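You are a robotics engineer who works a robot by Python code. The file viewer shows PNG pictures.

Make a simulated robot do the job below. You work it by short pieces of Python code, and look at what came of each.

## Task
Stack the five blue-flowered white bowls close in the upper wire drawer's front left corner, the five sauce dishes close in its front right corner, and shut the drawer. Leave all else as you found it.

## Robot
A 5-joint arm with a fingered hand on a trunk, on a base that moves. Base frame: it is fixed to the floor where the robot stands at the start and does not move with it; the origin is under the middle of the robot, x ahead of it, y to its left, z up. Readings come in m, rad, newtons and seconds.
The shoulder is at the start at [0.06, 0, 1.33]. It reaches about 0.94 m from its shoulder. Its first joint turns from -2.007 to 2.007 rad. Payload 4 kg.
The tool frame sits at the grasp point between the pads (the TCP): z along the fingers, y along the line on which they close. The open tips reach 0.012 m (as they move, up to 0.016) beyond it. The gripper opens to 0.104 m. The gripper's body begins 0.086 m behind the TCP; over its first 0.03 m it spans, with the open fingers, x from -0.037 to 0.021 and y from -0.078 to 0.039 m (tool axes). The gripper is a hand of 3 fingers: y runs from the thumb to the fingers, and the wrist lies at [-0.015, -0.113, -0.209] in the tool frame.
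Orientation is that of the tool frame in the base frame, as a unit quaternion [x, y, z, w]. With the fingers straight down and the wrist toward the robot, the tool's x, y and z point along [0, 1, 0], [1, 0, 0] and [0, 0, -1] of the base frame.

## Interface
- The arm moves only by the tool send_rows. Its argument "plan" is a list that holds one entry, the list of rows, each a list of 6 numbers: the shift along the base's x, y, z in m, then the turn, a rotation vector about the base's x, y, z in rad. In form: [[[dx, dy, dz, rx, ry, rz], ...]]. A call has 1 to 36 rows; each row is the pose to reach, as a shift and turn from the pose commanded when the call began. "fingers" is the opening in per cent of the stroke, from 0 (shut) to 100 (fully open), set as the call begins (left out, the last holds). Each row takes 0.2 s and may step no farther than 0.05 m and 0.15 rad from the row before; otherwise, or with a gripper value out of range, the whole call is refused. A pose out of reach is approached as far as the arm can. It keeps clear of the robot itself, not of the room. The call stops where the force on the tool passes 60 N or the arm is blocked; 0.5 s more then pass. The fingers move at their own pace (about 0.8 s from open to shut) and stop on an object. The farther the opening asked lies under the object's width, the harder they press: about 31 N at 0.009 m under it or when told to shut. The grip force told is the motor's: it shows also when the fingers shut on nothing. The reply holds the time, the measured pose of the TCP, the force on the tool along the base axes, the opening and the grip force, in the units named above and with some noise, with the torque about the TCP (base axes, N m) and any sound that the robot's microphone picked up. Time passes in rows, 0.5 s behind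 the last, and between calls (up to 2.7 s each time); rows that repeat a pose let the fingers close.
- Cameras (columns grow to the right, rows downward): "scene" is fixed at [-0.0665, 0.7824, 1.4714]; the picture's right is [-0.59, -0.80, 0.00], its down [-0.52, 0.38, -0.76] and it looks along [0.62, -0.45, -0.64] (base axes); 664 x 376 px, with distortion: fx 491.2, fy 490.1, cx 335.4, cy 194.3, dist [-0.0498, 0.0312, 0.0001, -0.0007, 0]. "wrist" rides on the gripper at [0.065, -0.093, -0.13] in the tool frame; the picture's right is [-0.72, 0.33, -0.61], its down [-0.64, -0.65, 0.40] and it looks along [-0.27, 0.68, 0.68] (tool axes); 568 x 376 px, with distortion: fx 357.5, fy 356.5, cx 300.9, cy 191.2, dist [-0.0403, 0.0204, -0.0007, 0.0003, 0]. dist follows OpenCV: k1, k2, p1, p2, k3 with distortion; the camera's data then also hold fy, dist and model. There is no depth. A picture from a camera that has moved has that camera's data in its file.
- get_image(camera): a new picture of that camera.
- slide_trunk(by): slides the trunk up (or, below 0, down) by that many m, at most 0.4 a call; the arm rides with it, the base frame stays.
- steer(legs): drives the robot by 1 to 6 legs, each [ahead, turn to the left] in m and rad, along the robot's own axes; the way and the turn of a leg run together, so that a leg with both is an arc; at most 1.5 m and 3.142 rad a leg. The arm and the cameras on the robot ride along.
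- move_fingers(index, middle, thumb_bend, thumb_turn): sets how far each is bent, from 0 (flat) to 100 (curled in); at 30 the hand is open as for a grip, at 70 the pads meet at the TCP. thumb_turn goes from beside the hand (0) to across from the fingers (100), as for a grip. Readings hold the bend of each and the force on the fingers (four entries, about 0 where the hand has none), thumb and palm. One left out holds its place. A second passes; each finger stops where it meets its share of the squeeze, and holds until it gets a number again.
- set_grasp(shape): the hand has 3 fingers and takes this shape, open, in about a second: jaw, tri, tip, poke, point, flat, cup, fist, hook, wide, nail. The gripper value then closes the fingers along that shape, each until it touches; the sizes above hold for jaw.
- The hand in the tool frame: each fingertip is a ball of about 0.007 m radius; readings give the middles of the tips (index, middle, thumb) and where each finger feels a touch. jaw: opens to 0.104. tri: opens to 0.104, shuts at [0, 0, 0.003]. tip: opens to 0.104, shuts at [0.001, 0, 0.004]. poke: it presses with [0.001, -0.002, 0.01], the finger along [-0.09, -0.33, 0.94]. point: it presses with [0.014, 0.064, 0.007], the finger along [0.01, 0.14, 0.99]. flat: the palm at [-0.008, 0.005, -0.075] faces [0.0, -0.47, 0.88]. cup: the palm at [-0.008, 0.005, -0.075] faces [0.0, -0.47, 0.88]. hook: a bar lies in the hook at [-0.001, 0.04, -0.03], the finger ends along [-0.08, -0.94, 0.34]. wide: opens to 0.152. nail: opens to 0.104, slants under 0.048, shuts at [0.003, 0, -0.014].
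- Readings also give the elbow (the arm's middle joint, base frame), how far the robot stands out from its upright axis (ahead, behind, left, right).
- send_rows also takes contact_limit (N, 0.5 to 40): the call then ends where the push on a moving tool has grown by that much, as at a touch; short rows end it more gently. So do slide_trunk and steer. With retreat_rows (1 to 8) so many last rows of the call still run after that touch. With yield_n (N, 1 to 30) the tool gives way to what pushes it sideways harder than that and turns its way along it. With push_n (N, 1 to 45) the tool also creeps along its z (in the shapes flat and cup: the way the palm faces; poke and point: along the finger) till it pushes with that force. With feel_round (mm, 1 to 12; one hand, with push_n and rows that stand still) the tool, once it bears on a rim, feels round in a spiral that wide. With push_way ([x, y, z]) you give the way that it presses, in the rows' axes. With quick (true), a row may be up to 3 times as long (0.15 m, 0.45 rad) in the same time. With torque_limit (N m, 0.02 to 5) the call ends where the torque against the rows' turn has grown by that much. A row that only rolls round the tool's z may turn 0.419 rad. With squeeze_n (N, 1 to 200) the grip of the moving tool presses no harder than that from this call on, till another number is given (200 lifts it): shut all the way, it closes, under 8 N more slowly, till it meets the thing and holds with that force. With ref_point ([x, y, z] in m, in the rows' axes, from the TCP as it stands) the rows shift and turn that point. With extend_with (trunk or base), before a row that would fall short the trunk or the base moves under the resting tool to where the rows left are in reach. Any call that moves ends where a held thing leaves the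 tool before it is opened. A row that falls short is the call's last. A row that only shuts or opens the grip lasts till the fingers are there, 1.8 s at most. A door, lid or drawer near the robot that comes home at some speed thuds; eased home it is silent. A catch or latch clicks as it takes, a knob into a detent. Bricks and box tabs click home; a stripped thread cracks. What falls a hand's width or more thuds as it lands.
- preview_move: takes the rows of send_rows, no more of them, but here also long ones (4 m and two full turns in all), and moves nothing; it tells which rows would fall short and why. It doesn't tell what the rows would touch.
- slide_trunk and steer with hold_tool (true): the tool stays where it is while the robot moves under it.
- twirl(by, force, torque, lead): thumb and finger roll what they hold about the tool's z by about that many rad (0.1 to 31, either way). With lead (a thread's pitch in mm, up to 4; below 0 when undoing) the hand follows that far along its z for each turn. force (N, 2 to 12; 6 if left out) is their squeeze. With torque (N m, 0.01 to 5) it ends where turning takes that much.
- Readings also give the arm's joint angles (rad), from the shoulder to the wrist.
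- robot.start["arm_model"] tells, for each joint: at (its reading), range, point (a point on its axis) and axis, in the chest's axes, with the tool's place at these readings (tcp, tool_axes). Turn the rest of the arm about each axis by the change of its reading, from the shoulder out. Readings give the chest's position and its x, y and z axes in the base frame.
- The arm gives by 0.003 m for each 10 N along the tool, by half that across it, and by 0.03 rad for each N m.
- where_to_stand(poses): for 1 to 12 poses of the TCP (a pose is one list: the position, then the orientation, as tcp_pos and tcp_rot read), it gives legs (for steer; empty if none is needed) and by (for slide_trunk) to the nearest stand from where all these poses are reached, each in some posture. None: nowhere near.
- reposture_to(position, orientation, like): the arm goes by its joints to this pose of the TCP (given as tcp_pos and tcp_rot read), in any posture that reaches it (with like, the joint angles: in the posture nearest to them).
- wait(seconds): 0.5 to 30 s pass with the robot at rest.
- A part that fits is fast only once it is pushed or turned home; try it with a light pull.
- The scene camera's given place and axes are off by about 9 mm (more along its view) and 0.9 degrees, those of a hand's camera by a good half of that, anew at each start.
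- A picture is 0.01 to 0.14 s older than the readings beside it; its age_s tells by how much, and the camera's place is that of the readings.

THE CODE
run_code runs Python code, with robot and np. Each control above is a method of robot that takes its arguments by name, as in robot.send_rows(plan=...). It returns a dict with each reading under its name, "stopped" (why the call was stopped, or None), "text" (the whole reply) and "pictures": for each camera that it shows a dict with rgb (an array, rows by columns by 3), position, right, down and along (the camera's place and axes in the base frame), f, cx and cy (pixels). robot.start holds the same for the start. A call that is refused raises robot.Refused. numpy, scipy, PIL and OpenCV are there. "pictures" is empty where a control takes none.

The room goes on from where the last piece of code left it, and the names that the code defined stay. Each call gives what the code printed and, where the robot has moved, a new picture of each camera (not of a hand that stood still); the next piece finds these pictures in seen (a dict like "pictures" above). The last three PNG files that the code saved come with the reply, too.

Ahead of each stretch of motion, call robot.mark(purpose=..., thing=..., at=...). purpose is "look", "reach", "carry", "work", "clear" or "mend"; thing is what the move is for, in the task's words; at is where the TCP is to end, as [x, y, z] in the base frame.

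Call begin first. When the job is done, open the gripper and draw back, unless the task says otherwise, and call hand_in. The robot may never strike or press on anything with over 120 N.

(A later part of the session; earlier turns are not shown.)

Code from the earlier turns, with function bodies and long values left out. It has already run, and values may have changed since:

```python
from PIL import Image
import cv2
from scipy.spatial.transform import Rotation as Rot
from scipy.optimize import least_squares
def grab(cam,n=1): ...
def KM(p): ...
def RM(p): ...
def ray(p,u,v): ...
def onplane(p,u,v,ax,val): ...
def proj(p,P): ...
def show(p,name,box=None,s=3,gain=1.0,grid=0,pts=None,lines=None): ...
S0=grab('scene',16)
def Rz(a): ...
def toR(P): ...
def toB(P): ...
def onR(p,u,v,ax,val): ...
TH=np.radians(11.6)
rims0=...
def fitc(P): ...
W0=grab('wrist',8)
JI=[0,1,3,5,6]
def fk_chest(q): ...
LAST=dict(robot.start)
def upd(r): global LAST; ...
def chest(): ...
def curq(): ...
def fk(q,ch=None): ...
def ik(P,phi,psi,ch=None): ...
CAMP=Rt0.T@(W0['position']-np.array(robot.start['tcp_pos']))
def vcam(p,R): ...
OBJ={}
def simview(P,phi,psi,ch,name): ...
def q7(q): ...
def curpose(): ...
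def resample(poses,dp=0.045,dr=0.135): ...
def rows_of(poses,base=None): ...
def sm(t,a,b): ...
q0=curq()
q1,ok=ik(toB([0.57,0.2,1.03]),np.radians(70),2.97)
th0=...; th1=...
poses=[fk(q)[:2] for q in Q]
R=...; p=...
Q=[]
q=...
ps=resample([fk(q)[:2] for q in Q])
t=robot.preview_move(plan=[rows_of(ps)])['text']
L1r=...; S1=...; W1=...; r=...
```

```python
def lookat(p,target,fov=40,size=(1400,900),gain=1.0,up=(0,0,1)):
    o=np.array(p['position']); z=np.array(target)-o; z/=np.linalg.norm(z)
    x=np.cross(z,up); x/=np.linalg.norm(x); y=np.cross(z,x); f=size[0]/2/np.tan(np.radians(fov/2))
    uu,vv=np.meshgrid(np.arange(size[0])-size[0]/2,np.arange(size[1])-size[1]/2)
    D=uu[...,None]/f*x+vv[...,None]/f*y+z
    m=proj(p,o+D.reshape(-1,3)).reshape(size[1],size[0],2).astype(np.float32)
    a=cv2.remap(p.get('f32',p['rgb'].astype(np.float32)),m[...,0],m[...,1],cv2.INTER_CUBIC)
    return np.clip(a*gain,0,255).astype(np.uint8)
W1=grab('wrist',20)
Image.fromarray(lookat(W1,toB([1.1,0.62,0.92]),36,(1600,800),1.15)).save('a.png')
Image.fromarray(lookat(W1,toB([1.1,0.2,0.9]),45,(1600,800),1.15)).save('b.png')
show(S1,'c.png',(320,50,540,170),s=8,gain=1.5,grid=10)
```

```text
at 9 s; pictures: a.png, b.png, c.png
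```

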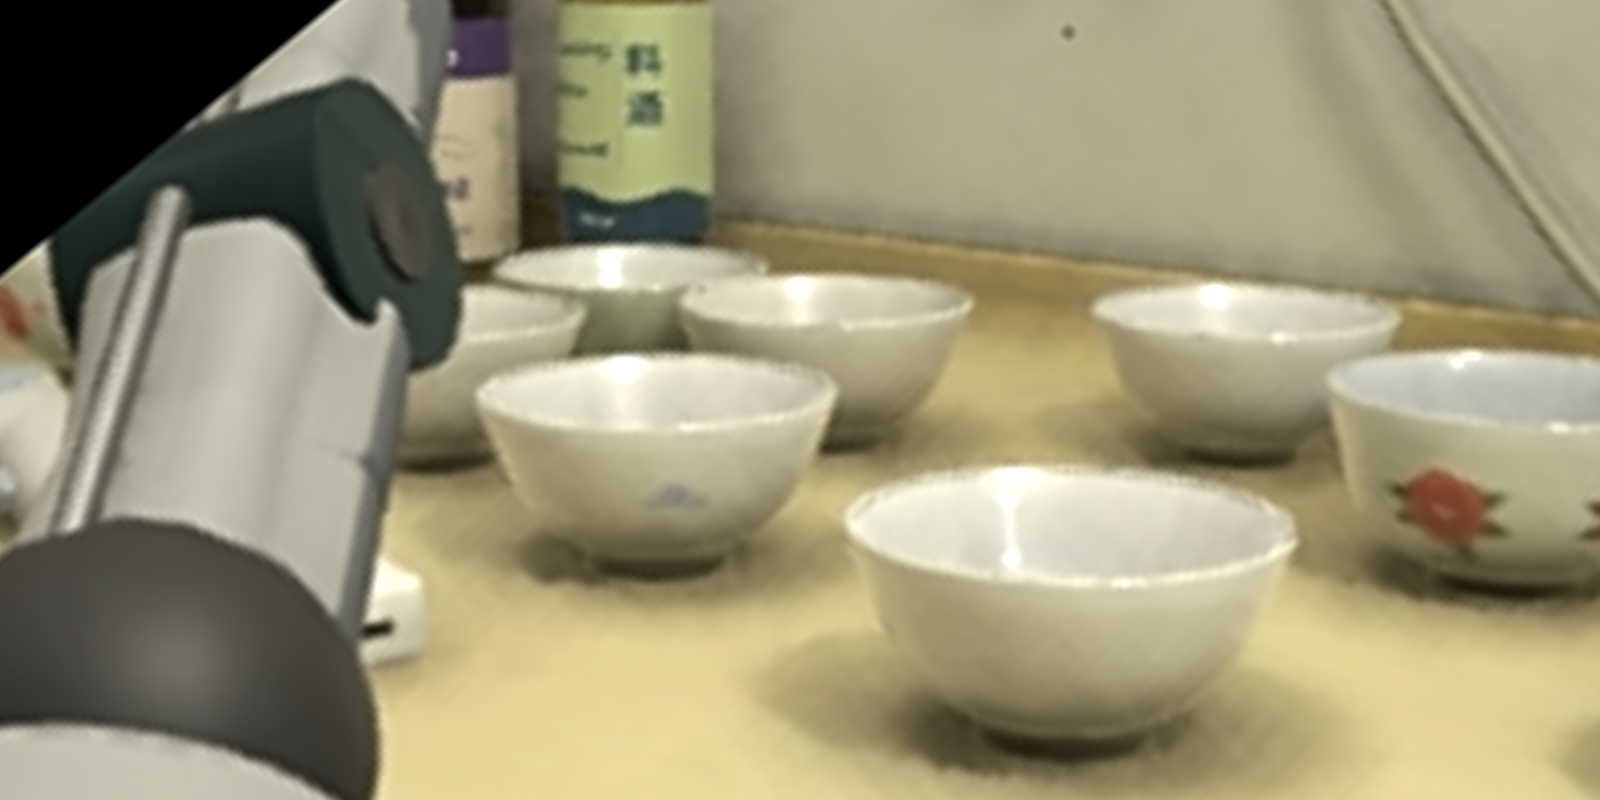

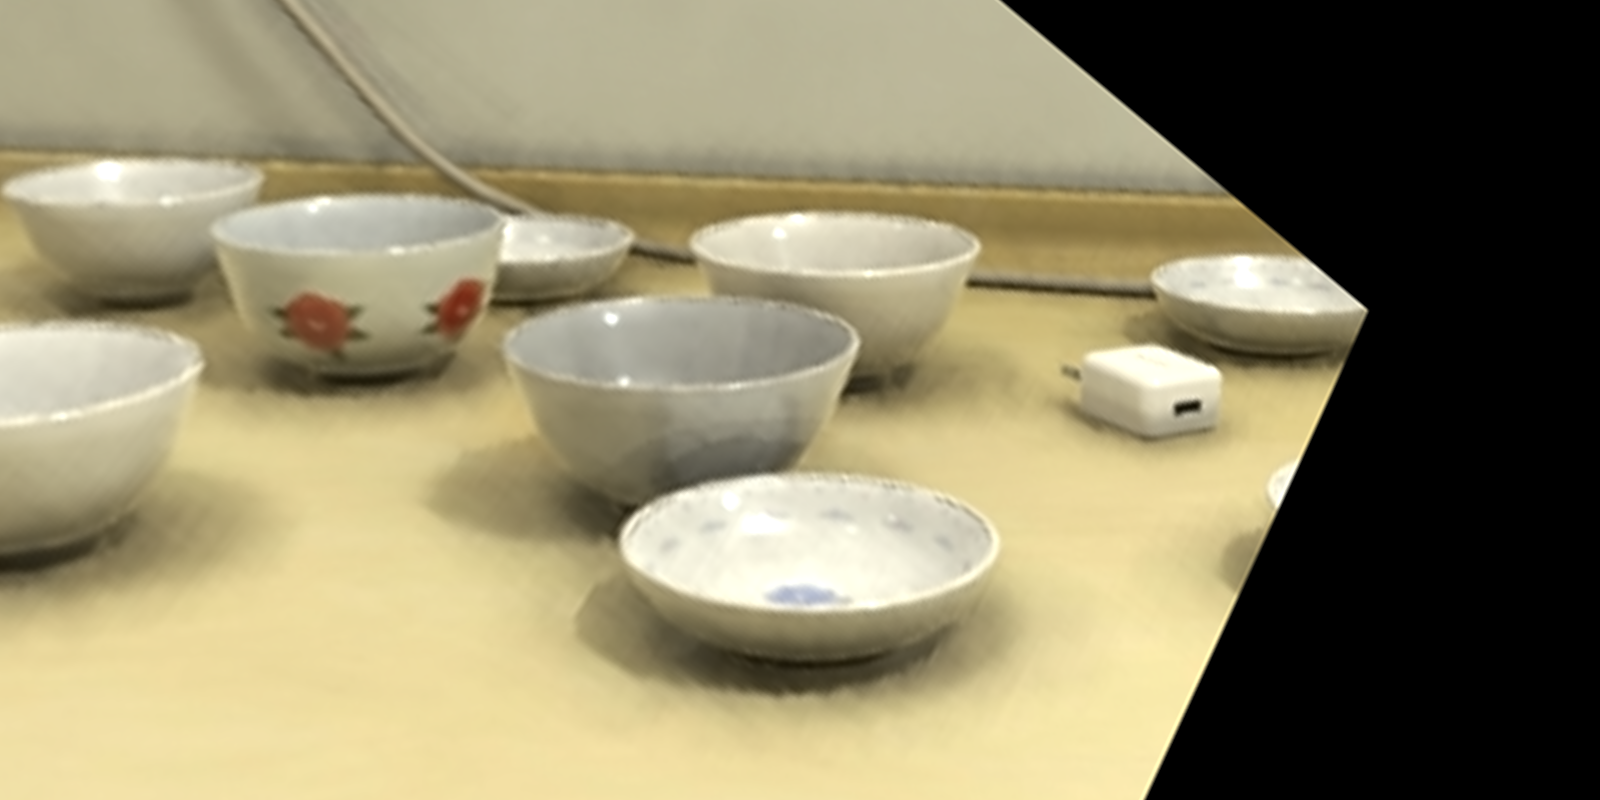

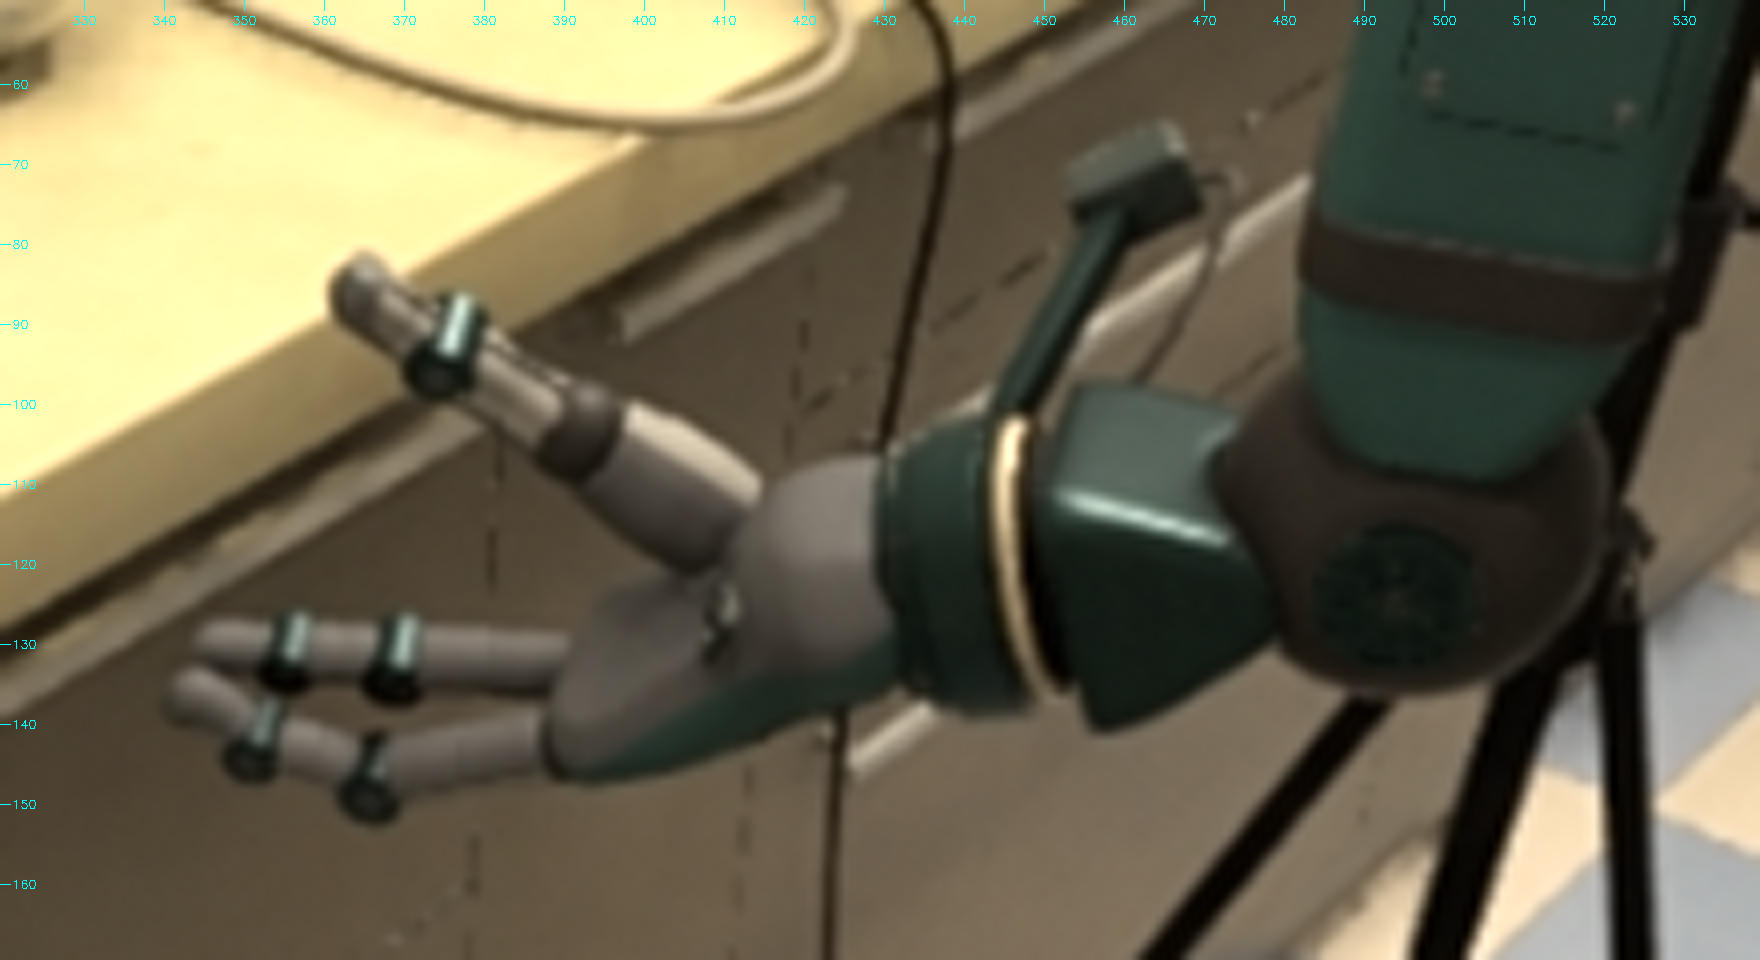

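```python
show(W1,'a.png',(160,0,400,130),s=7,gain=1.6,grid=10)
show(W1,'b.png',(280,130,400,250),s=9,gain=1.3,grid=10)
def corner(p,u,v,w=5):
    g=cv2.cvtColor(p['f32'],cv2.COLOR_RGB2GRAY) if False else np.ascontiguousarray(p['f32'][...,0])
    c=cv2.cornerSubPix(g,np.array([[[u,v]]],np.float32),(w,w),(-1,-1),(3,50,0.001))[0,0]; return c.astype(float)
TIL=[]
for nm,p,L in [('S0',S0,[(333,334),(385,285),(453,329),(495,279),(568,322),(466,207),(557,204),(587,168),(604,148),(550,128),(570,108),(588,90),(621,126)]),('W0',W0,[(54,62),(165,101),(267,136),(39,164),(142,196),(237,224),(123,276),(212,299),(368,338),(436,355)]),('W1',W1,[(504,96)])]:
    for u,v in L:
        c=corner(p,u,v,4); P=onR(p,*c,2,0); print(nm,c,P[:2]); TIL.append((nm,c,P[:2]))
```

```text
S0 [332.6804 333.7898] [0.7608 0.0503]
S0 [385.4466 284.1538] [ 0.7595 -0.2486]
S0 [452.2731 328.1071] [ 0.4618 -0.248 ]
S0 [494.2159 279.1862] [ 0.4591 -0.5493]
S0 [568.3438 322.1322] [ 0.1617 -0.5468]
S0 [466.4305 206.9894] [ 0.7584 -0.8481]
S0 [556.8083 203.7337] [ 0.4588 -1.1472]
S0 [587. 168.] [ 0.4558 -1.517 ]
S0 [602.7639 148.4183] [ 0.4568 -1.7488]
S0 [549.1693 127.8817] [ 0.7552 -1.7494]
S0 [569.7902 107.5954] [ 0.7565 -2.0525]
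S0 [588.4086  90.205 ] [ 0.7532 -2.3502]
S0 [623.2364 125.2825] [ 0.4502 -2.0657]
W0 [54.4888 61.939 ] [0.7577 0.3707]
W0 [165.3895 100.4372] [0.4616 0.3736]
W0 [267.3561 135.7586] [0.163  0.3761]
W0 [ 39.4276 164.3076] [0.7622 0.6702]
W0 [142.367  195.4601] [0.464  0.6733]
W0 [237.1634 223.9127] [0.1653 0.6762]
W0 [123.1342 275.4997] [0.4678 0.9736]
W0 [211.5865 298.4801] [0.1685 0.9764]
W0 [367.7796 337.8386] [-0.4303  0.9828]
W0 [436.3257 354.6187] [-0.7321  0.9861]
W1 [504.3805  95.7077] [0.778  0.6688]
at 9 s; pictures: a.png, b.png
```

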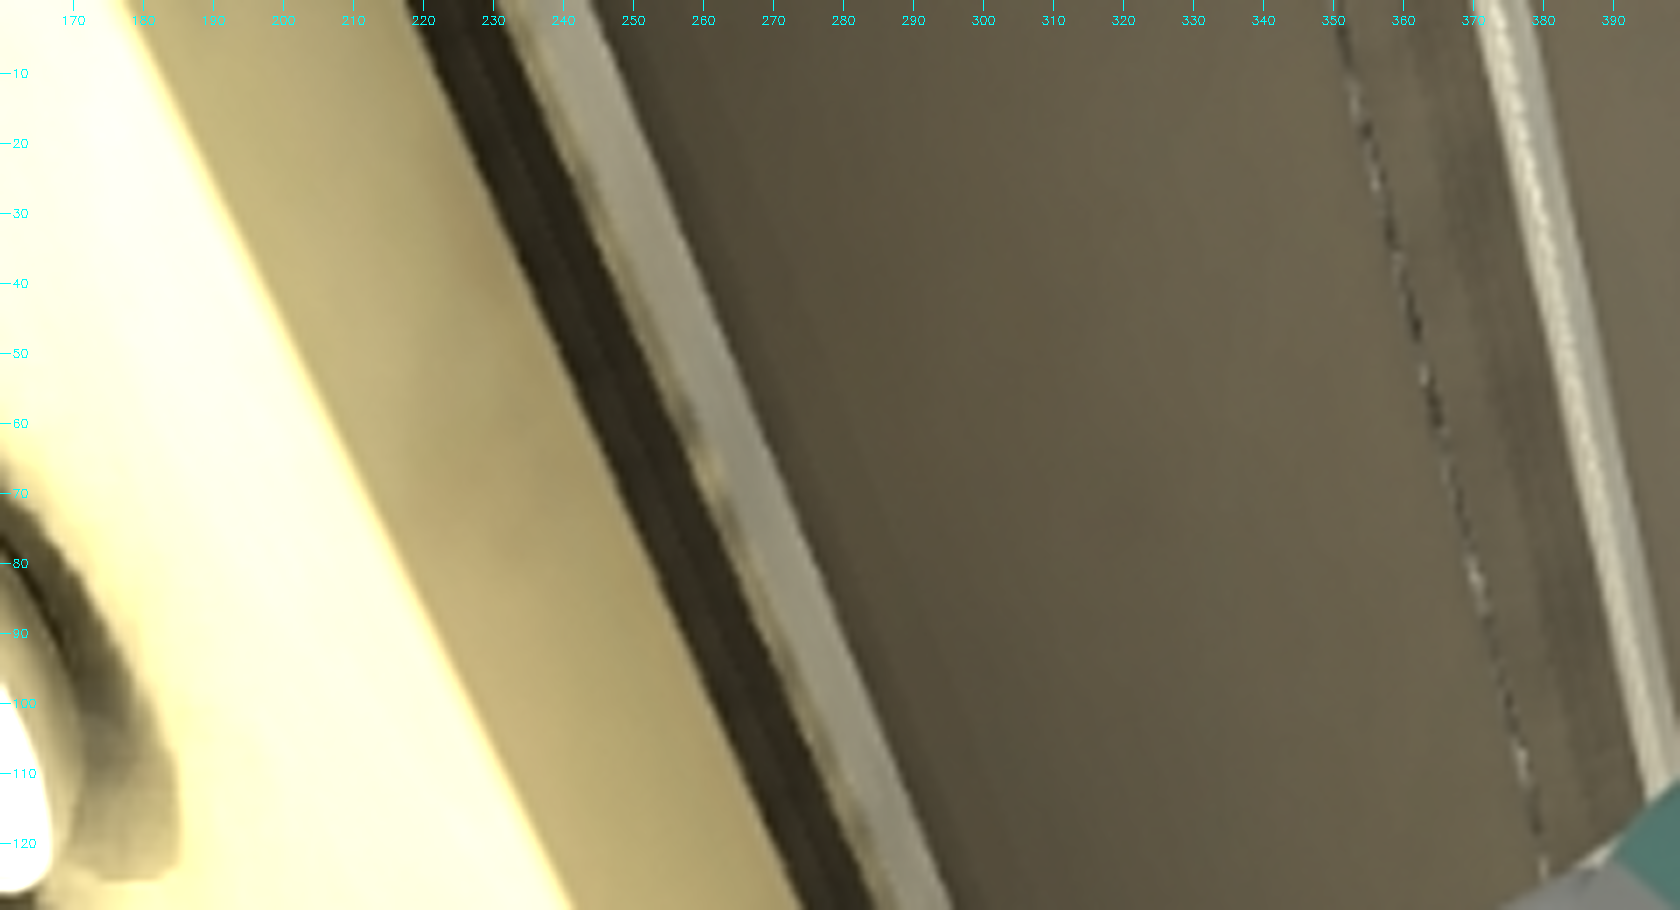

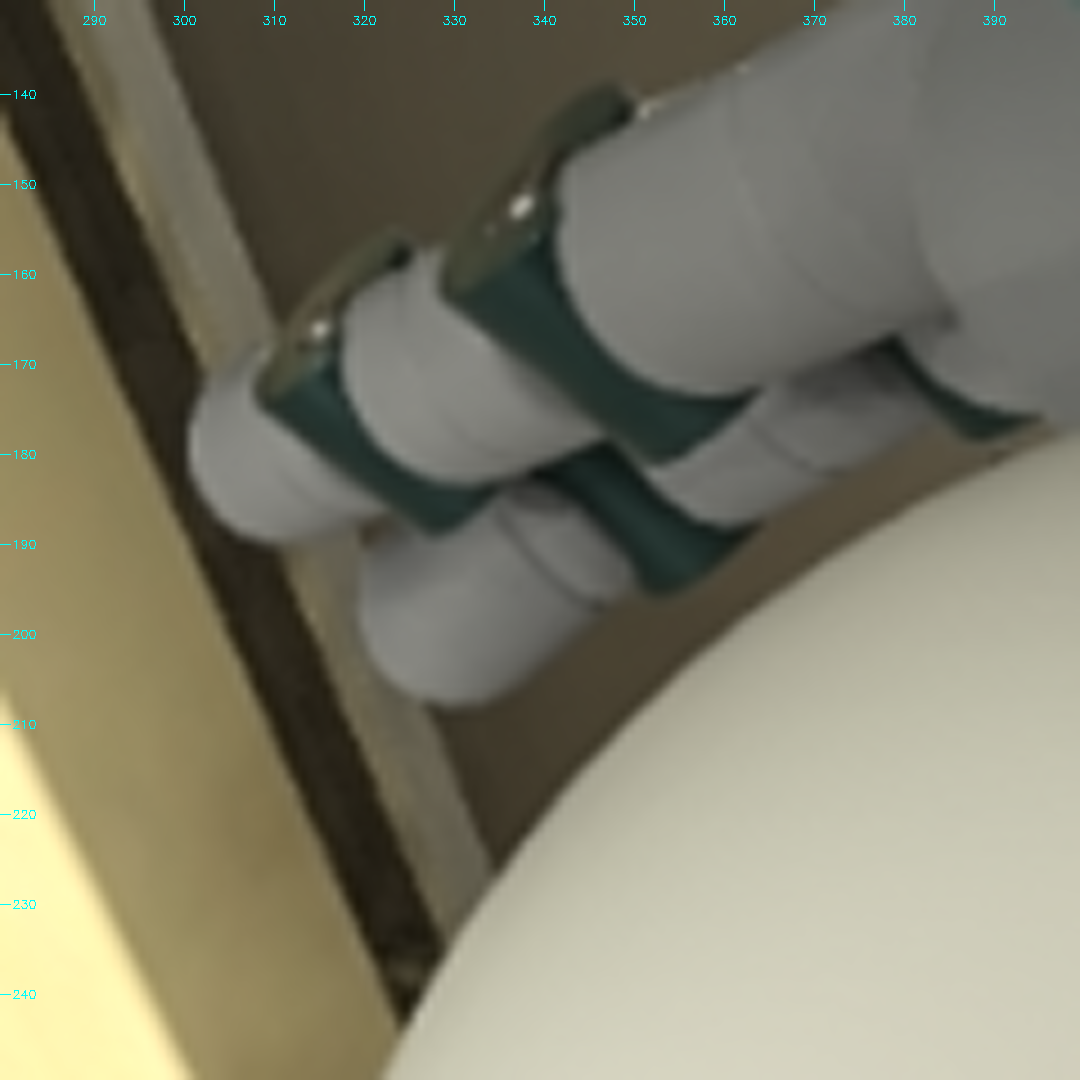

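```python
def grab(cam,n=1):
    ps=[robot.get_image(camera=cam) for i in range(n)]
    pp=[r['pictures'][cam] for r in ps]; p=dict(pp[-1])
    p['f32']=np.mean([x['rgb'].astype(np.float32) for x in pp],0); p['rgb']=p['f32'].astype(np.uint8)
    for k in ('position','right','down','along'): p[k]=np.mean([x[k] for x in pp],0)
    p['cam']=cam; p['sd']=np.std([x['position'] for x in pp],0)
    return p
W1=grab('wrist',12); print(W1['sd'])
S0['cam']='scene';S1['cam']='scene';W0['cam']='wrist'
def corr(p,x):
    c=dict(p); M=RM(p); c['position']=np.array(p['position'])+M@x[:3]; M=M@Rot.from_rotvec(x[3:6]).as_matrix(); c['right'],c['down'],c['along']=M.T; return c
def tipsB(r):
    return np.array(r['tcp_pos'])+np.array(r['fingertips'])@Rot.from_quat(r['tcp_rot']).as_matrix().T
VIEW=dict(S=S0,W0=W0,W1=W1)
PT=[]  # view, uv, known base point, sigma
for uv,P in zip([(534.5,305.5),(542,315.5),(520.3,280.3)],tipsB(robot.start)): PT.append(('S',uv,P,1.0))
for uv,P in zip([(347.5,129.8),(343.8,136.8),(365.3,85.7)],tipsB(L1r)): PT.append(('S',uv,P,0.8))
for uv,P in zip([(310.8,179.6),(330,197.5)],tipsB(L1r)): PT.append(('W1',uv,P,1.0))
TL=[(('S' if nm=='S0' else nm),c,np.round((P-[0.76,0.06])/0.3)) for nm,c,P in TIL if not(nm=='S0' and P[1]<-1.3)]
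LN=[('S','bar1',(154.5,236)),('S','bar1',(384,99)),('S','bar1',(200,209.5)),('S','bar2',(183.2,318.5)),('S','bar2',(376.5,177.3)),('S','seam',(160,314)),('S','seam',(379,162)),
    ('S','cbot',(130,240)),('S','cbot',(197,200)),('S','ctop',(130,218.7)),('S','ctop',(164,200)),('S','ctop',(520,0)),
    ('W1','bar1',(237.3,0)),('W1','bar1',(290,129)),('W1','bar1',(331,227)),('W1','bar2',(373.7,0)),('W1','bar2',(397.8,112)),('W1','seam',(351,3)),('W1','seam',(380,123)),
    ('W1','cbot',(217.3,0)),('W1','cbot',(274,129)),('W1','cbot',(323.5,242)),('W1','ctop',(177.5,0)),('W1','ctop',(241,129)),('W1','ctop',(300.5,249))]
RIM={k:[('S',uv) for uv in v] for k,v in rims0.items()}
def add3(k,view,pts,s=3): RIM.setdefault(k,[]); RIM[k]+=[(view,((x+.5)/s-.5,(y+.5)/s-.5)) for x,y in pts]
add3('D5','W1',[(350,171),(337,205),(380,290),(440,357),(485,380),(502,345),(455,255),(400,195)])
add3('B3','W1',[(557,632),(552,655),(610,725),(685,777),(694,755),(640,688),(590,648)])
add3('B5','W1',[(293,317),(285,340),(350,435),(430,502),(440,475),(385,395),(330,340)])
add3('B4','W1',[(176,283),(172,300),(235,390),(302,445),(306,425),(250,350)])
add3('B2','W1',[(657,819),(654,832),(705,890),(768,936),(773,918),(720,860)])
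P0=dict(sc=np.zeros(6),wc=np.zeros(6),th=np.array([TH]),tile=np.array([0.76,0.06,0.3]),bar1=np.array([.783,.817]),bar2=np.array([.783,.556]),seam=np.array([.81,.583]),cbot=np.array([.78,.843]),ctop=np.array([.78,.885]),B=np.array([0.054,0.935]),D=np.array([0.05,0.905]))
for k in RIM: P0['o'+k]=OBJ[k][:2].copy()
EXTRA=[]
def solve(P0,verbose=True):
    for v in VIEW:
        if v!='S': P0.setdefault('n'+v,np.zeros(6))
    keys=list(P0); sz=np.cumsum([0]+[len(P0[k]) for k in keys])
    un=lambda x:{k:x[sz[i]:sz[i+1]] for i,k in enumerate(keys)}
    def res(x,dbg=False):
        P=un(x); out=[]; A=Rz(P['th'][0])
        C={v:(corr(p,P['sc']) if v=='S' else corr(p,P['wc']+P['n'+v])) for v,p in VIEW.items()}
        def add(tag,r):
            out.append(np.atleast_1d(r))
            if dbg: dbgl.setdefault(tag,[]).extend(np.atleast_1d(r).round(1).tolist())
        add('prior',np.r_[P['sc']/[.006,.006,.012,.01,.01,.01],P['wc']/[.003,.003,.005,.006,.006,.006],(P['tile'][2]-.3)/.002])
        for v in VIEW:
            if v!='S': add('n'+v,P['n'+v]/([.0007]*3+[.0015]*3))
        for v,uv,X,s in PT: add('pt'+v,(proj(C[v],X)[0]-uv)/s)
        for v,uv,ij in TL: add('tile'+v,(proj(C[v],A@np.r_[P['tile'][:2]+ij*P['tile'][2],0])[0]-uv)/0.6)
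        for v,l,uv in LN:
            d=ray(C[v],*uv)@A; o=C[v]['position']@A; e=P[l]-o[[0,2]]; dd=d[[0,2]]
            add('ln'+v,(e[0]*dd[1]-e[1]*dd[0])/np.linalg.norm(e)*C[v]['f']/0.7)
        ang=np.linspace(0,2*np.pi,241)
        for k,obs in RIM.items():
            r,z=P['D'] if k[0]=='D' else P['B']
            X=np.c_[P['o'+k][0]+r*np.cos(ang),P['o'+k][1]+r*np.sin(ang),z+0*ang]@A.T
            for v in dict.fromkeys(o[0] for o in obs):
                U=proj(C[v],X); uv=np.array([o[1] for o in obs if o[0]==v]); mid=(U[1:]+U[:-1])/2
                i=np.argmin(((uv[:,None]-mid[None])**2).sum(2),1); t=U[i+1]-U[i]; t/=np.linalg.norm(t,axis=1)[:,None]; e=uv-U[i]
                add('rim'+k+v,(e[:,0]*t[:,1]-e[:,1]*t[:,0])/(0.7 if k in('B1','B2','B3','B6') or k[0]=='D' else 2.0))
        for f in EXTRA: add(f.__name__,f(P,C,A))
        return np.concatenate(out)
    dbgl={}
    s=least_squares(res,np.concatenate([P0[k] for k in keys]),loss='soft_l1',x_scale=0.003)
    res(s.x,True)
    if verbose:
        for k,v in dbgl.items(): print(k,v if len(v)<14 else ('rms',np.sqrt(np.mean(np.square(v))).round(2),'max',np.abs(v).max()))
    return un(s.x)
PP=solve(P0)
for k,v in PP.items(): print(k,v)
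```

```text
[0. 0. 0.]
prior [-1.0, 0.3, -1.2, -0.1, 0.1, 0.7, 1.0, 0.1, -1.5, 1.0, 0.1, 0.4, -0.1]
nW0 [-0.2, -0.0, 0.0, 0.4, -0.6, -0.2]
nW1 [0.4, 0.1, -0.2, -0.2, 0.6, 0.3]
ptS [0.1, 1.1, -0.2, -0.7, 0.2, 0.2, -0.3, 0.4, 1.1, -0.5, -0.4, 0.3]
ptW1 [0.1, 0.8, -0.0, -0.7]
tileS ('rms', np.float64(0.32), 'max', np.float64(0.8))
tileW0 ('rms', np.float64(0.25), 'max', np.float64(0.6))
tileW1 [0.5, 0.0]
lnS [0.6, -0.1, -0.5, 0.3, -0.4, 1.0, -2.1, -0.3, 0.3, 0.0, -0.5, 2.0]
lnW1 [0.2, 0.4, -0.9, 0.2, -0.2, -0.3, 0.4, 0.1, -0.1, -0.0, -0.4, 0.1, 0.5]
rimB1S [0.1, 0.3, -0.4, 0.1, 0.4, -0.2, -0.2]
rimB2S [-0.3, 0.3, 0.2, -0.0, -0.2, 0.4, -0.1]
rimB2W1 [-1.0, -0.6, 0.6, -1.2, -0.4, 0.4]
rimB3S [0.2, -0.1, -0.2, -0.1, 0.4, -0.3, -0.2]
rimB3W1 [0.1, -0.3, 1.6, 0.7, -0.8, 0.7, 1.4]
rimREDS [-0.2, 0.2, 0.0, -0.1, -0.0, 0.1, 0.1]
rimB4S [0.1, -0.1, -0.1, -0.2, -0.1, -0.1, 0.2]
rimB4W1 [0.1, -0.2, -0.1, -0.2, -0.2, 0.6]
rimB5S [-0.1, -0.1, 0.1, 0.2, 0.0, -0.1, 0.2]
rimB5W1 [-0.2, -0.1, 0.7, 0.1, -0.5, 0.2, 0.3]
rimB6S [0.1, 0.1, -0.0, 0.4, -0.5, 0.2, 0.2]
rimB7S [-0.1, 0.0, 0.1, -0.1, 0.0]
rimD1S [0.3, -0.2, -0.5, 0.2, -0.6]
rimD2S [-0.2, -1.2, -1.1, -0.3, -0.6, -0.7, -0.3]
rimD3S [-0.0, -0.9, -1.0, -0.3, -0.3, -0.5, -0.6]
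rimD4S [0.2, -0.5, -0.3, -0.0, -0.0, -0.3, -0.3]
rimD5S [0.2, 0.3, 0.0, -0.3, 0.7, -0.5, -0.0]
rimD5W1 [0.5, -0.4, 0.7, 0.7, 0.7, -0.4, 0.7, 0.8]
sc [-0.0058  0.0017 -0.0141 -0.0013  0.0015  0.0071]
wc [ 0.0031  0.0004 -0.0076  0.0062  0.0005  0.0026]
th [0.1915]
tile [0.7593 0.0702 0.2998]
bar1 [0.7706 0.8273]
bar2 [0.8172 0.5062]
seam [0.8439 0.5357]
cbot [0.7758 0.847 ]
ctop [0.779  0.8874]
B [0.0547 0.9389]
D [0.0501 0.9101]
oB1 [1.2323 0.5354]
oB2 [0.9872 0.5994]
oB3 [0.9389 0.4142]
oRED [1.151  0.3855]
oB4 [1.1669 0.2074]
oB5 [1.0146 0.2294]
oB6 [ 1.0084 -0.135 ]
oB7 [1.15   0.6661]
oD1 [1.2815 0.3724]
oD2 [1.2574 0.0379]
oD3 [ 1.1794 -0.0913]
oD4 [0.9857 0.001 ]
oD5 [0.9257 0.1731]
nW0 [-0.0001 -0.      0.      0.0006 -0.0009 -0.0002]
nW1 [ 0.0003  0.     -0.0001 -0.0003  0.0009  0.0004]
at 9 s; pictures: none, as the robot has not moved
```

```python
TH=float(PP['th'][0])
def state():
    q=curq(); return np.r_[toR(LAST['tcp_pos']),np.degrees(np.pi-q[1:4].sum()),q[4]]
def pose_of(s,ch=None):
    q,ok=ik(toB(s[:3]),np.radians(s[3]),s[4],ch); p,R,pts=fk(q,ch); return p,R,q,ok,pts
def dense(way,rad=0.04,n=60):
    """polyline through states with rounded corners"""
    W=[np.array(w,float) for w in way]; out=[]; cur=W[0]
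    for i in range(1,len(W)):
        if i<len(W)-1:
            a,b,c=W[i-1],W[i],W[i+1]; la=np.linalg.norm((b-a)[:3])+1e-9; lc=np.linalg.norm((c-b)[:3])+1e-9
            s=b+(a-b)*min(0.5,rad/la); e=b+(c-b)*min(0.5,rad/lc)
            out+=[cur+(s-cur)*t for t in np.linspace(0,1,n)]
            out+=[(1-t)**2*s+2*t*(1-t)*b+t*t*e for t in np.linspace(0,1,n)]; cur=e
        else: out+=[cur+(W[i]-cur)*t for t in np.linspace(0,1,n*2)]
    return out
def brief(r):
    print('stop:',r.get('stopped'),'| st',state(),'F',r['force'],'T',r['torque'],'w',r['width'],'grip',r['grip_force'],'ff',r['finger forces'],'t',r['clock'])
    known=('clock','tcp_pos','tcp_rot','force:','torque:','width','grip_force','shape','bend','finger forces','fingertips','joint angles','elbow','trunk travel','robot x','stands out','chest','joints allow')
    for l in r['text'].split('\n'):
        if not l.startswith(known): print('   >',l)
def plan(way,dp=0.04,dr=0.13,rad=0.04,start=None):
    S=dense([state() if start is None else start]+list(way),rad); poses=[]
    for s in S:
        p,R,q,ok,_=pose_of(s)
        if not ok: raise Exception(f'unreachable {s} {q}')
        poses.append((p,R))
    return resample(poses,dp,dr)
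def go(way,dp=0.04,dr=0.13,rad=0.04,hold=0,**kw):
    ps=plan(way,dp,dr,rad); ps=ps+[ps[-1]]*hold
    while ps:
        r=upd(robot.send_rows(plan=[rows_of(ps[:36])],**kw)); ps=ps[36:]
        if r.get('stopped'): break
    brief(r); return r
print(state())
go([[0.70,0.06,0.80,81,2.99]],fingers=35)
W2=grab('wrist',8); S2=grab('scene',4); L2r=LAST
show(W2,'a.png',None,s=3,gain=1.3,grid=20); print(LAST['fingertips'])
show(S2,'b.png',(280,60,480,200),s=8,gain=1.6,grid=10)
```

```text
[ 0.5658  0.2055  1.0292 70.164   2.969 ]
stop: None | st [ 0.7025  0.0605  0.7993 80.9356  2.988 ] F [-1.0, 0.4, -0.2] T [0.01, -0.02, 0.01] w 0.0351 grip 0.0 ff [0.0, 0.1, 0.0, 0.0, 0.0, 0.1] t 10.9
[[0.0055, 0.0252, 0.0041], [-0.0107, 0.0247, 0.004], [0.0004, -0.0256, 0.0016]]
at 11 s; pictures: scene, wrist, a.png, b.png
```

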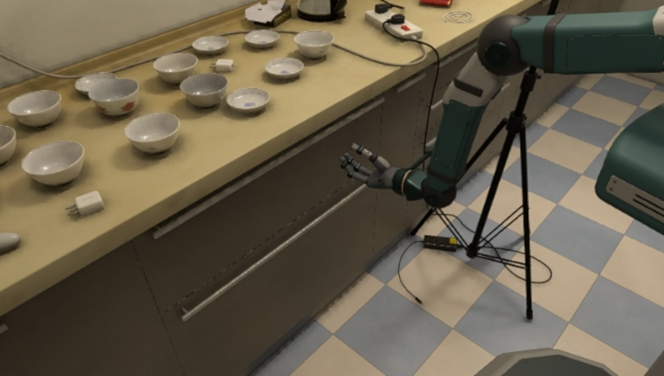

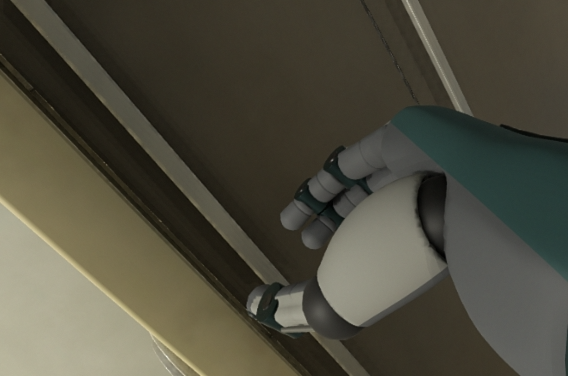

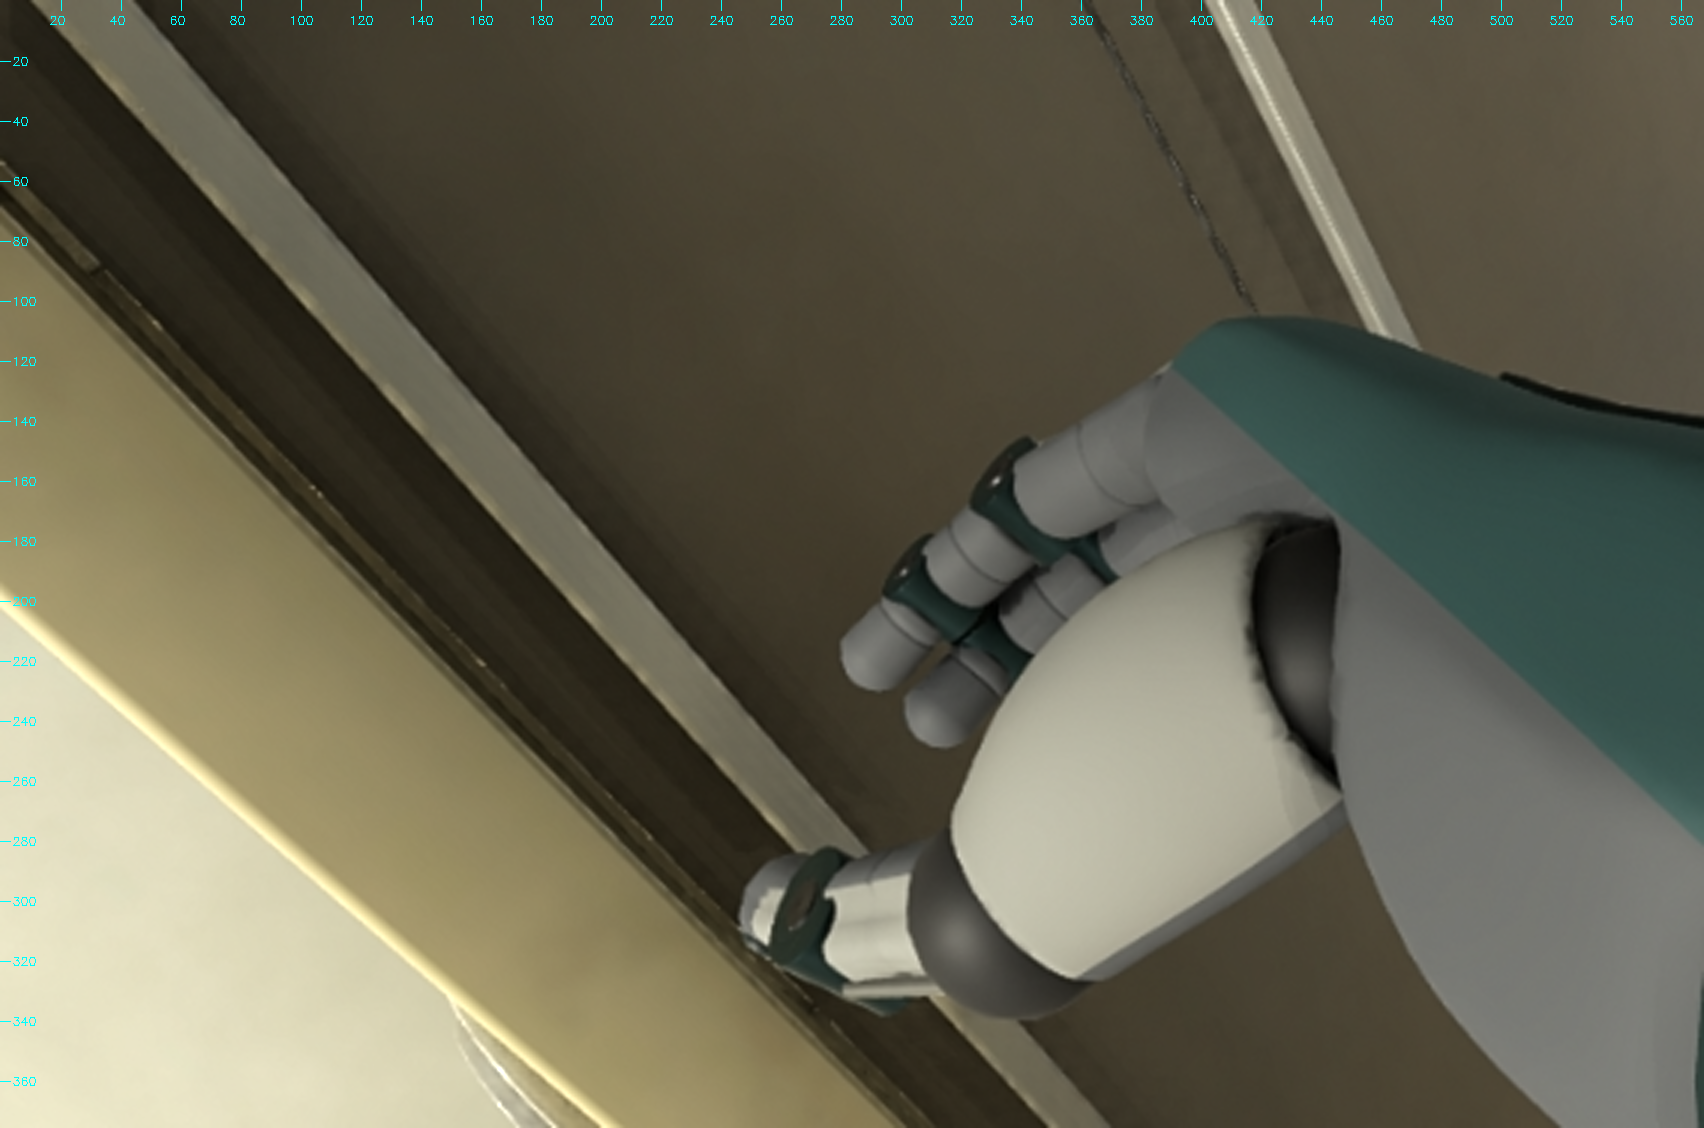

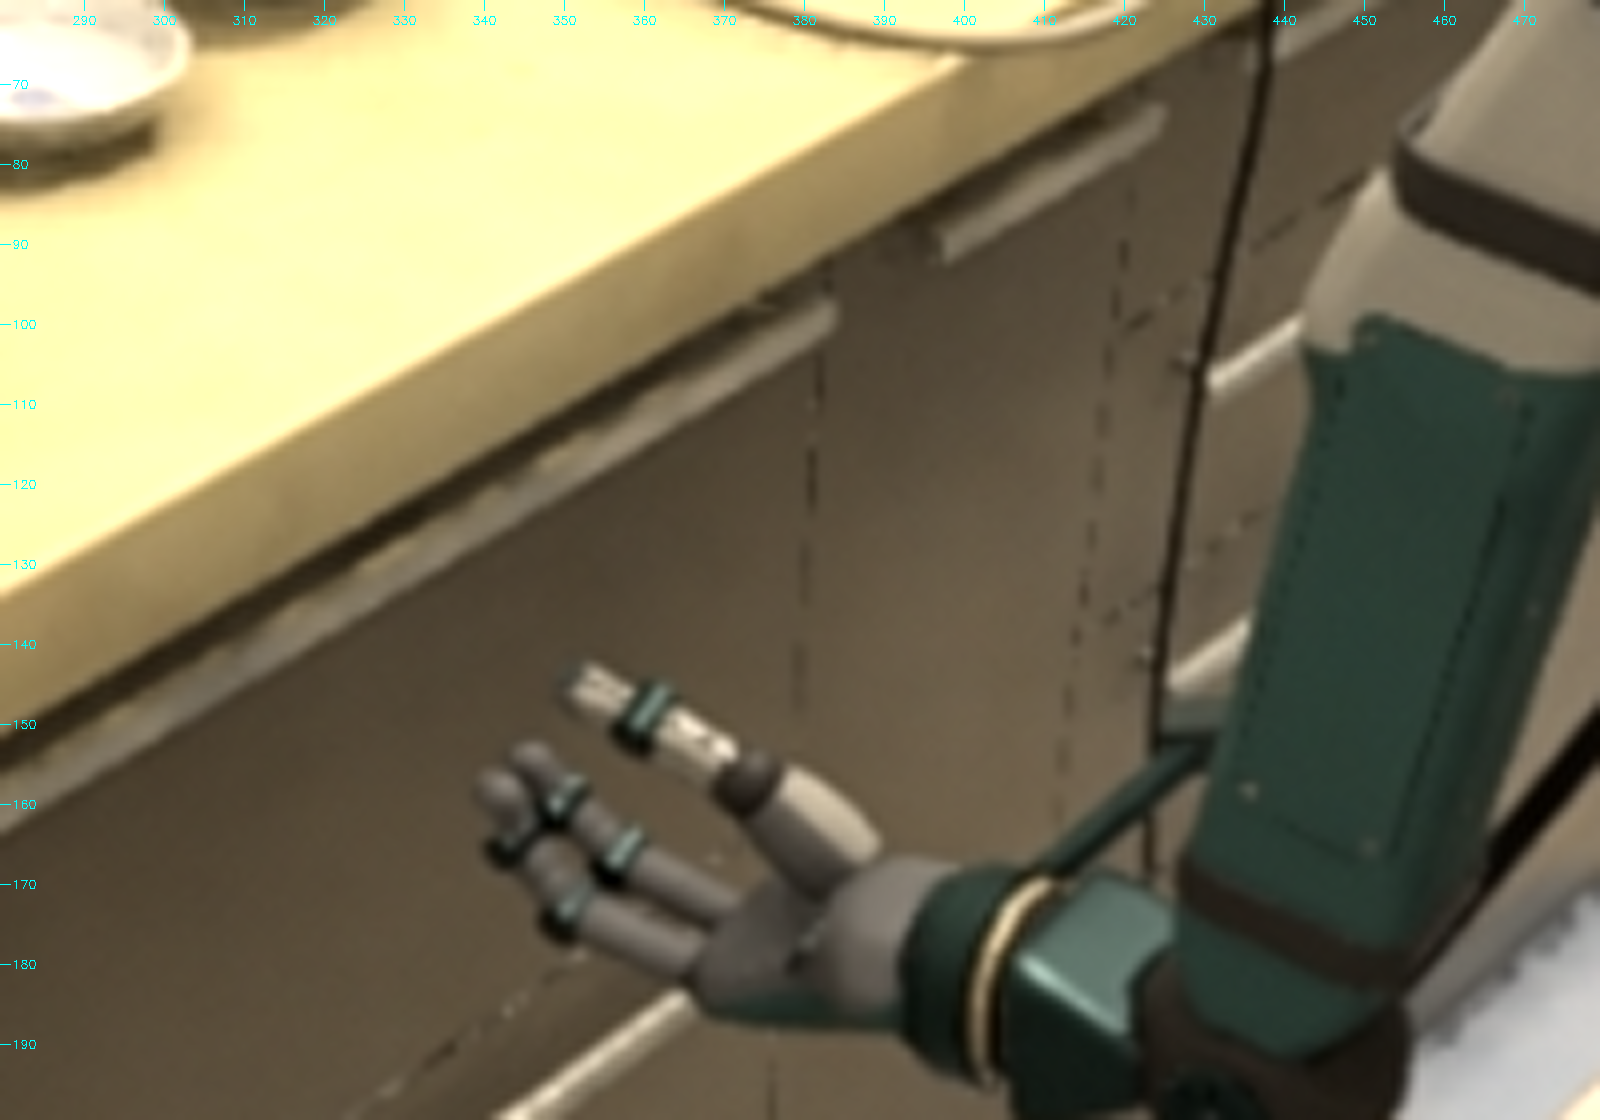

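```python
VIEW['W2']=W2
def t3(x,y,s=3): return ((x+.5)/s-.5,(y+.5)/s-.5)
LN+=[('W2','bar1',t3(80,0)),('W2','bar1',t3(828,848)),('W2','bar1',t3(1082,1127)),('W2','bar2',t3(1230,0)),('W2','bar2',t3(1392,335)),('W2','seam',t3(1100,30)),('W2','seam',t3(1252,305)),
     ('W2','cbot',t3(0,218)),('W2','cbot',t3(895,1127)),('W2','ctop',t3(0,590)),('W2','ctop',t3(610,1127))]
for uv,P in zip([(292.2,217.3),(314,236.3)],tipsB(L2r)): PT.append(('W2',uv,P,1.0))
for uv,P in zip([(346,155),(342,158.5),(352.5,145)],tipsB(L2r)): PT.append(('S',uv,P,0.8))
PP=solve(PP)
for k,v in PP.items(): print(k,v)
TH=float(PP['th'][0])
C=corr(W2,PP['wc']+PP['nW2'])
ub=PP['bar1'][0]
print('bar edges',onR(C,*t3(30,0),0,ub),onR(C,*t3(130,0),0,ub),onR(C,*t3(790,848),0,ub),onR(C,*t3(866,848),0,ub))
print('front top',onR(C,*t3(315,490),0,PP['seam'][0]))
print(toR(tipsB(LAST)))
```

```text
prior [-1.1, 0.3, -1.1, -0.1, 0.3, 0.7, 1.1, 0.3, -1.8, 1.4, 0.2, 0.4, -0.1]
nW0 [-0.1, 0.0, 0.1, 0.2, -0.2, -0.2]
nW1 [0.1, -0.2, -0.2, -0.1, 0.3, 0.7]
nW2 [0.1, 0.3, -0.0, 0.2, -0.0, -0.3]
ptS ('rms', np.float64(0.69), 'max', np.float64(1.4))
ptW1 [-0.4, 0.9, -0.5, -0.6]
ptW2 [0.7, 0.4, -0.5, -0.3]
tileS ('rms', np.float64(0.27), 'max', np.float64(0.8))
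tileW0 ('rms', np.float64(0.23), 'max', np.float64(0.4))
tileW1 [0.1, 0.3]
lnS [-0.3, -1.0, -1.4, 0.2, -0.6, 1.1, -2.2, -0.6, -0.0, -0.4, -0.9, 1.5]
lnW1 [0.8, 1.0, -0.3, 0.2, -0.1, -0.4, 0.5, 0.2, 0.0, 0.2, -0.2, 0.3, 0.6]
lnW2 [0.1, 0.3, -0.7, -0.2, 0.3, 0.6, -0.7, -0.5, 0.7, -0.8, 1.0]
rimB1S [0.1, 0.3, -0.4, 0.1, 0.4, -0.2, -0.2]
rimB2S [-0.3, 0.3, 0.2, 0.0, -0.1, 0.4, 0.0]
rimB2W1 [-1.0, -0.4, 0.9, -1.1, -0.7, 0.2]
rimB3S [0.2, -0.2, -0.3, -0.2, 0.5, -0.2, -0.1]
rimB3W1 [0.2, -0.2, 1.7, 0.5, -1.0, 0.7, 1.4]
rimREDS [-0.2, 0.2, 0.0, -0.1, -0.0, 0.1, 0.1]
rimB4S [0.1, -0.1, -0.1, -0.2, -0.1, -0.0, 0.2]
rimB4W1 [0.0, -0.2, 0.0, -0.2, -0.3, 0.6]
rimB5S [-0.1, -0.1, 0.1, 0.2, 0.0, -0.1, 0.2]
rimB5W1 [-0.2, -0.1, 0.7, 0.1, -0.5, 0.2, 0.3]
rimB6S [0.1, 0.1, -0.1, 0.4, -0.5, 0.2, 0.2]
rimB7S [-0.1, 0.0, 0.1, -0.1, 0.0]
rimD1S [0.3, -0.2, -0.5, 0.2, -0.5]
rimD2S [-0.2, -1.2, -1.1, -0.3, -0.5, -0.7, -0.3]
rimD3S [-0.0, -0.9, -1.0, -0.3, -0.3, -0.6, -0.6]
rimD4S [0.2, -0.5, -0.3, 0.0, 0.0, -0.3, -0.3]
rimD5S [0.2, 0.2, -0.1, -0.2, 0.9, -0.4, 0.1]
rimD5W1 [0.4, -0.3, 0.8, 0.8, 0.6, -0.5, 0.6, 0.8]
sc [-0.0065  0.0019 -0.0136 -0.0008  0.0026  0.0072]
wc [ 0.0034  0.001  -0.0089  0.0085  0.0012  0.0026]
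th [0.1921]
tile [0.7585 0.0679 0.2998]
bar1 [0.802  0.7998]
bar2 [0.8067 0.5208]
seam [0.8329 0.5495]
cbot [0.7872 0.8377]
ctop [0.7867 0.8819]
B [0.0547 0.9384]
D [0.0502 0.9097]
oB1 [1.2333 0.5334]
oB2 [0.988  0.5979]
oB3 [0.9396 0.4127]
oRED [1.1519 0.3835]
oB4 [1.1677 0.2052]
oB5 [1.0153 0.2276]
oB6 [ 1.0093 -0.1377]
oB7 [1.1511 0.6642]
oD1 [1.2823 0.3702]
oD2 [1.2583 0.0353]
oD3 [ 1.1803 -0.0942]
oD4 [ 0.9864 -0.0014]
oD5 [0.9261 0.1713]
nW0 [-0.      0.      0.0001  0.0003 -0.0003 -0.0002]
nW1 [ 0.0001 -0.0002 -0.0001 -0.0002  0.0005  0.0011]
nW2 [ 0.0001  0.0002 -0.      0.0003 -0.0001 -0.0005]
bar edges [ 0.802  -0.1282  0.8068] [ 0.802  -0.1209  0.7926] [0.802  0.1125 0.8073] [0.802  0.1295 0.7922]
front top [ 0.8329 -0.0292  0.8304]
[[0.719  0.054  0.78  ]
 [0.7163 0.0698 0.7779]
 [0.6916 0.0616 0.8225]]
at 11 s; pictures: none, as the robot has not moved
```

```python
robot.mark(purpose='reach',thing="upper wire drawer's handle",at=[float(x) for x in toB([0.805,0.06,0.801])])
r=go([[0.765,0.06,0.788,81,2.99],[0.805,0.06,0.801,81,2.99]],dp=0.015,fingers=29,contact_limit=8)
if not r['stopped']:
    r=upd(robot.send_rows(plan=[[[0]*6]*2],fingers=0)); brief(r)
print(LAST['fingertips'],toR(tipsB(LAST))); print(r['text'])
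```

```text
stop: None | st [ 0.8031  0.0595  0.802  80.9356  2.99  ] F [0.3, 0.3, 0.3] T [0.01, 0.0, -0.04] w 0.0296 grip 0.0 ff [0.0, 0.1, 0.0, 0.1, 0.0, 0.0] t 15.6
stop: None | st [ 0.8069  0.0597  0.8075 81.5086  2.99  ] F [7.1, 0.0, 7.7] T [0.02, -0.1, -0.01] w 0.008 grip 30.9 ff [17.5, 4.9, 0.0, 0.0, 24.0, 0.2] t 17.3
   > mean force: [2.13, 0.81, 1.08]
   > touch: [[0.0038, 0.0104, -0.0071], [-0.0114, 0.0053, -0.0037], [0.0007, -0.0015, -0.0042]]
[[0.0036, 0.0073, 0.0021], [-0.0104, 0.0069, 0.0006], [0.0008, -0.0044, 0.0008]] [[0.8127 0.0561 0.8027]
 [0.8094 0.0696 0.8002]
 [0.8055 0.0594 0.8118]]
clock: 17.3
tcp_pos: [0.7806, 0.2127, 0.8075]
tcp_rot: [-0.452, 0.246, -0.532, 0.672]
force: [7.1, 0.0, 7.7]
mean force: [2.13, 0.81, 1.08]
torque: [0.02, -0.1, -0.01]
width: 0.008
grip_force: 30.9
shape: jaw
bend: [71.0, 71.0, 69.0, 100.0]
finger forces: [17.5, 4.9, 0.0, 0.0, 24.0, 0.2]
fingertips: [[0.0036, 0.0073, 0.0021], [-0.0104, 0.0069, 0.0006], [0.0008, -0.0044, 0.0008]]
touch: [[0.0038, 0.0104, -0.0071], [-0.0114, 0.0053, -0.0037], [0.0007, -0.0015, -0.0042]]
joint angles: [-0.3, 1.799, 0.0, 0.88, 0.0, -0.96, 2.99]
elbow: [0.3673, 0.0943, 1.1065]
joints allow a turn about the tool's z of: [0.0, 0.0]
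trunk travel left (down, up): [-0.733, 0.257]
robot x, y, heading: [-0.0039, 0.0027, -0.0]
stands out: [0.798, 0.286, 0.326, 0.326]
chest position: [-0.0004, -0.0005, 1.2198]
chest axes: [[1.0, -0.0001, 0.0002], [0.0001, 1.0, 0.0001], [-0.0002, -0.0001, 1.0]]
at 17 s; pictures: scene, wrist
```

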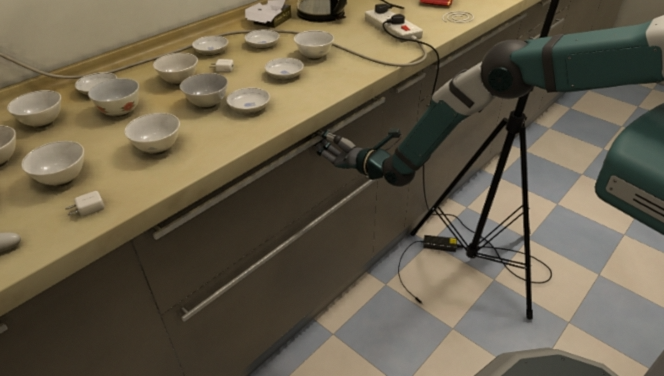

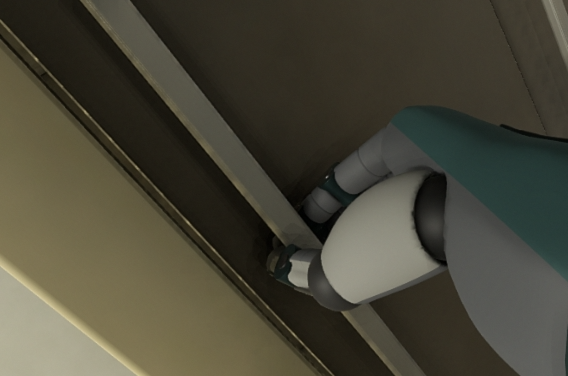

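```python
robot.mark(purpose='work',thing='upper wire drawer',at=[float(x) for x in toB([0.503,0.06,0.803])])
cs=np.array([0.803,0.0595,0.802,81,2.99]); base=pose_of(cs)[:2]
ds=np.cumsum([0.004,0.008,0.012,0.016]+[0.022]*10+[0.016,0.012,0.008,0.004])
ps=[pose_of(cs+[-d,0,0.001,-3*d/0.3,0])[:2] for d in ds]; print(ds[-1],pose_of(cs+[-0.3,0,0,-3,0])[2:4])
r=upd(robot.send_rows(plan=[rows_of(ps,base)])); brief(r); cs=cs+[-0.3,0,0.001,-3,0]
S3=grab('scene',12); W3=grab('wrist',4)
show(S3,'a.png',(130,80,530,376),s=4,gain=1.6,grid=20)
```

```text
0.3 (array([-0.3729,  1.6682,  1.9278, -1.8157,  2.99  ]), True)
stop: None | st [ 0.507   0.0588  0.8072 78.1854  2.991 ] F [4.2, -0.6, 13.9] T [0.02, 0.03, 0.02] w 0.0013 grip 31.0 ff [10.1, 0.0, 0.1, 0.0, 30.7, 0.0] t 21.2
   > touch: [[0.006, 0.0111, -0.014], -, [-0.0018, -0.0015, -0.006]]
at 21 s; pictures: scene, wrist, a.png
```

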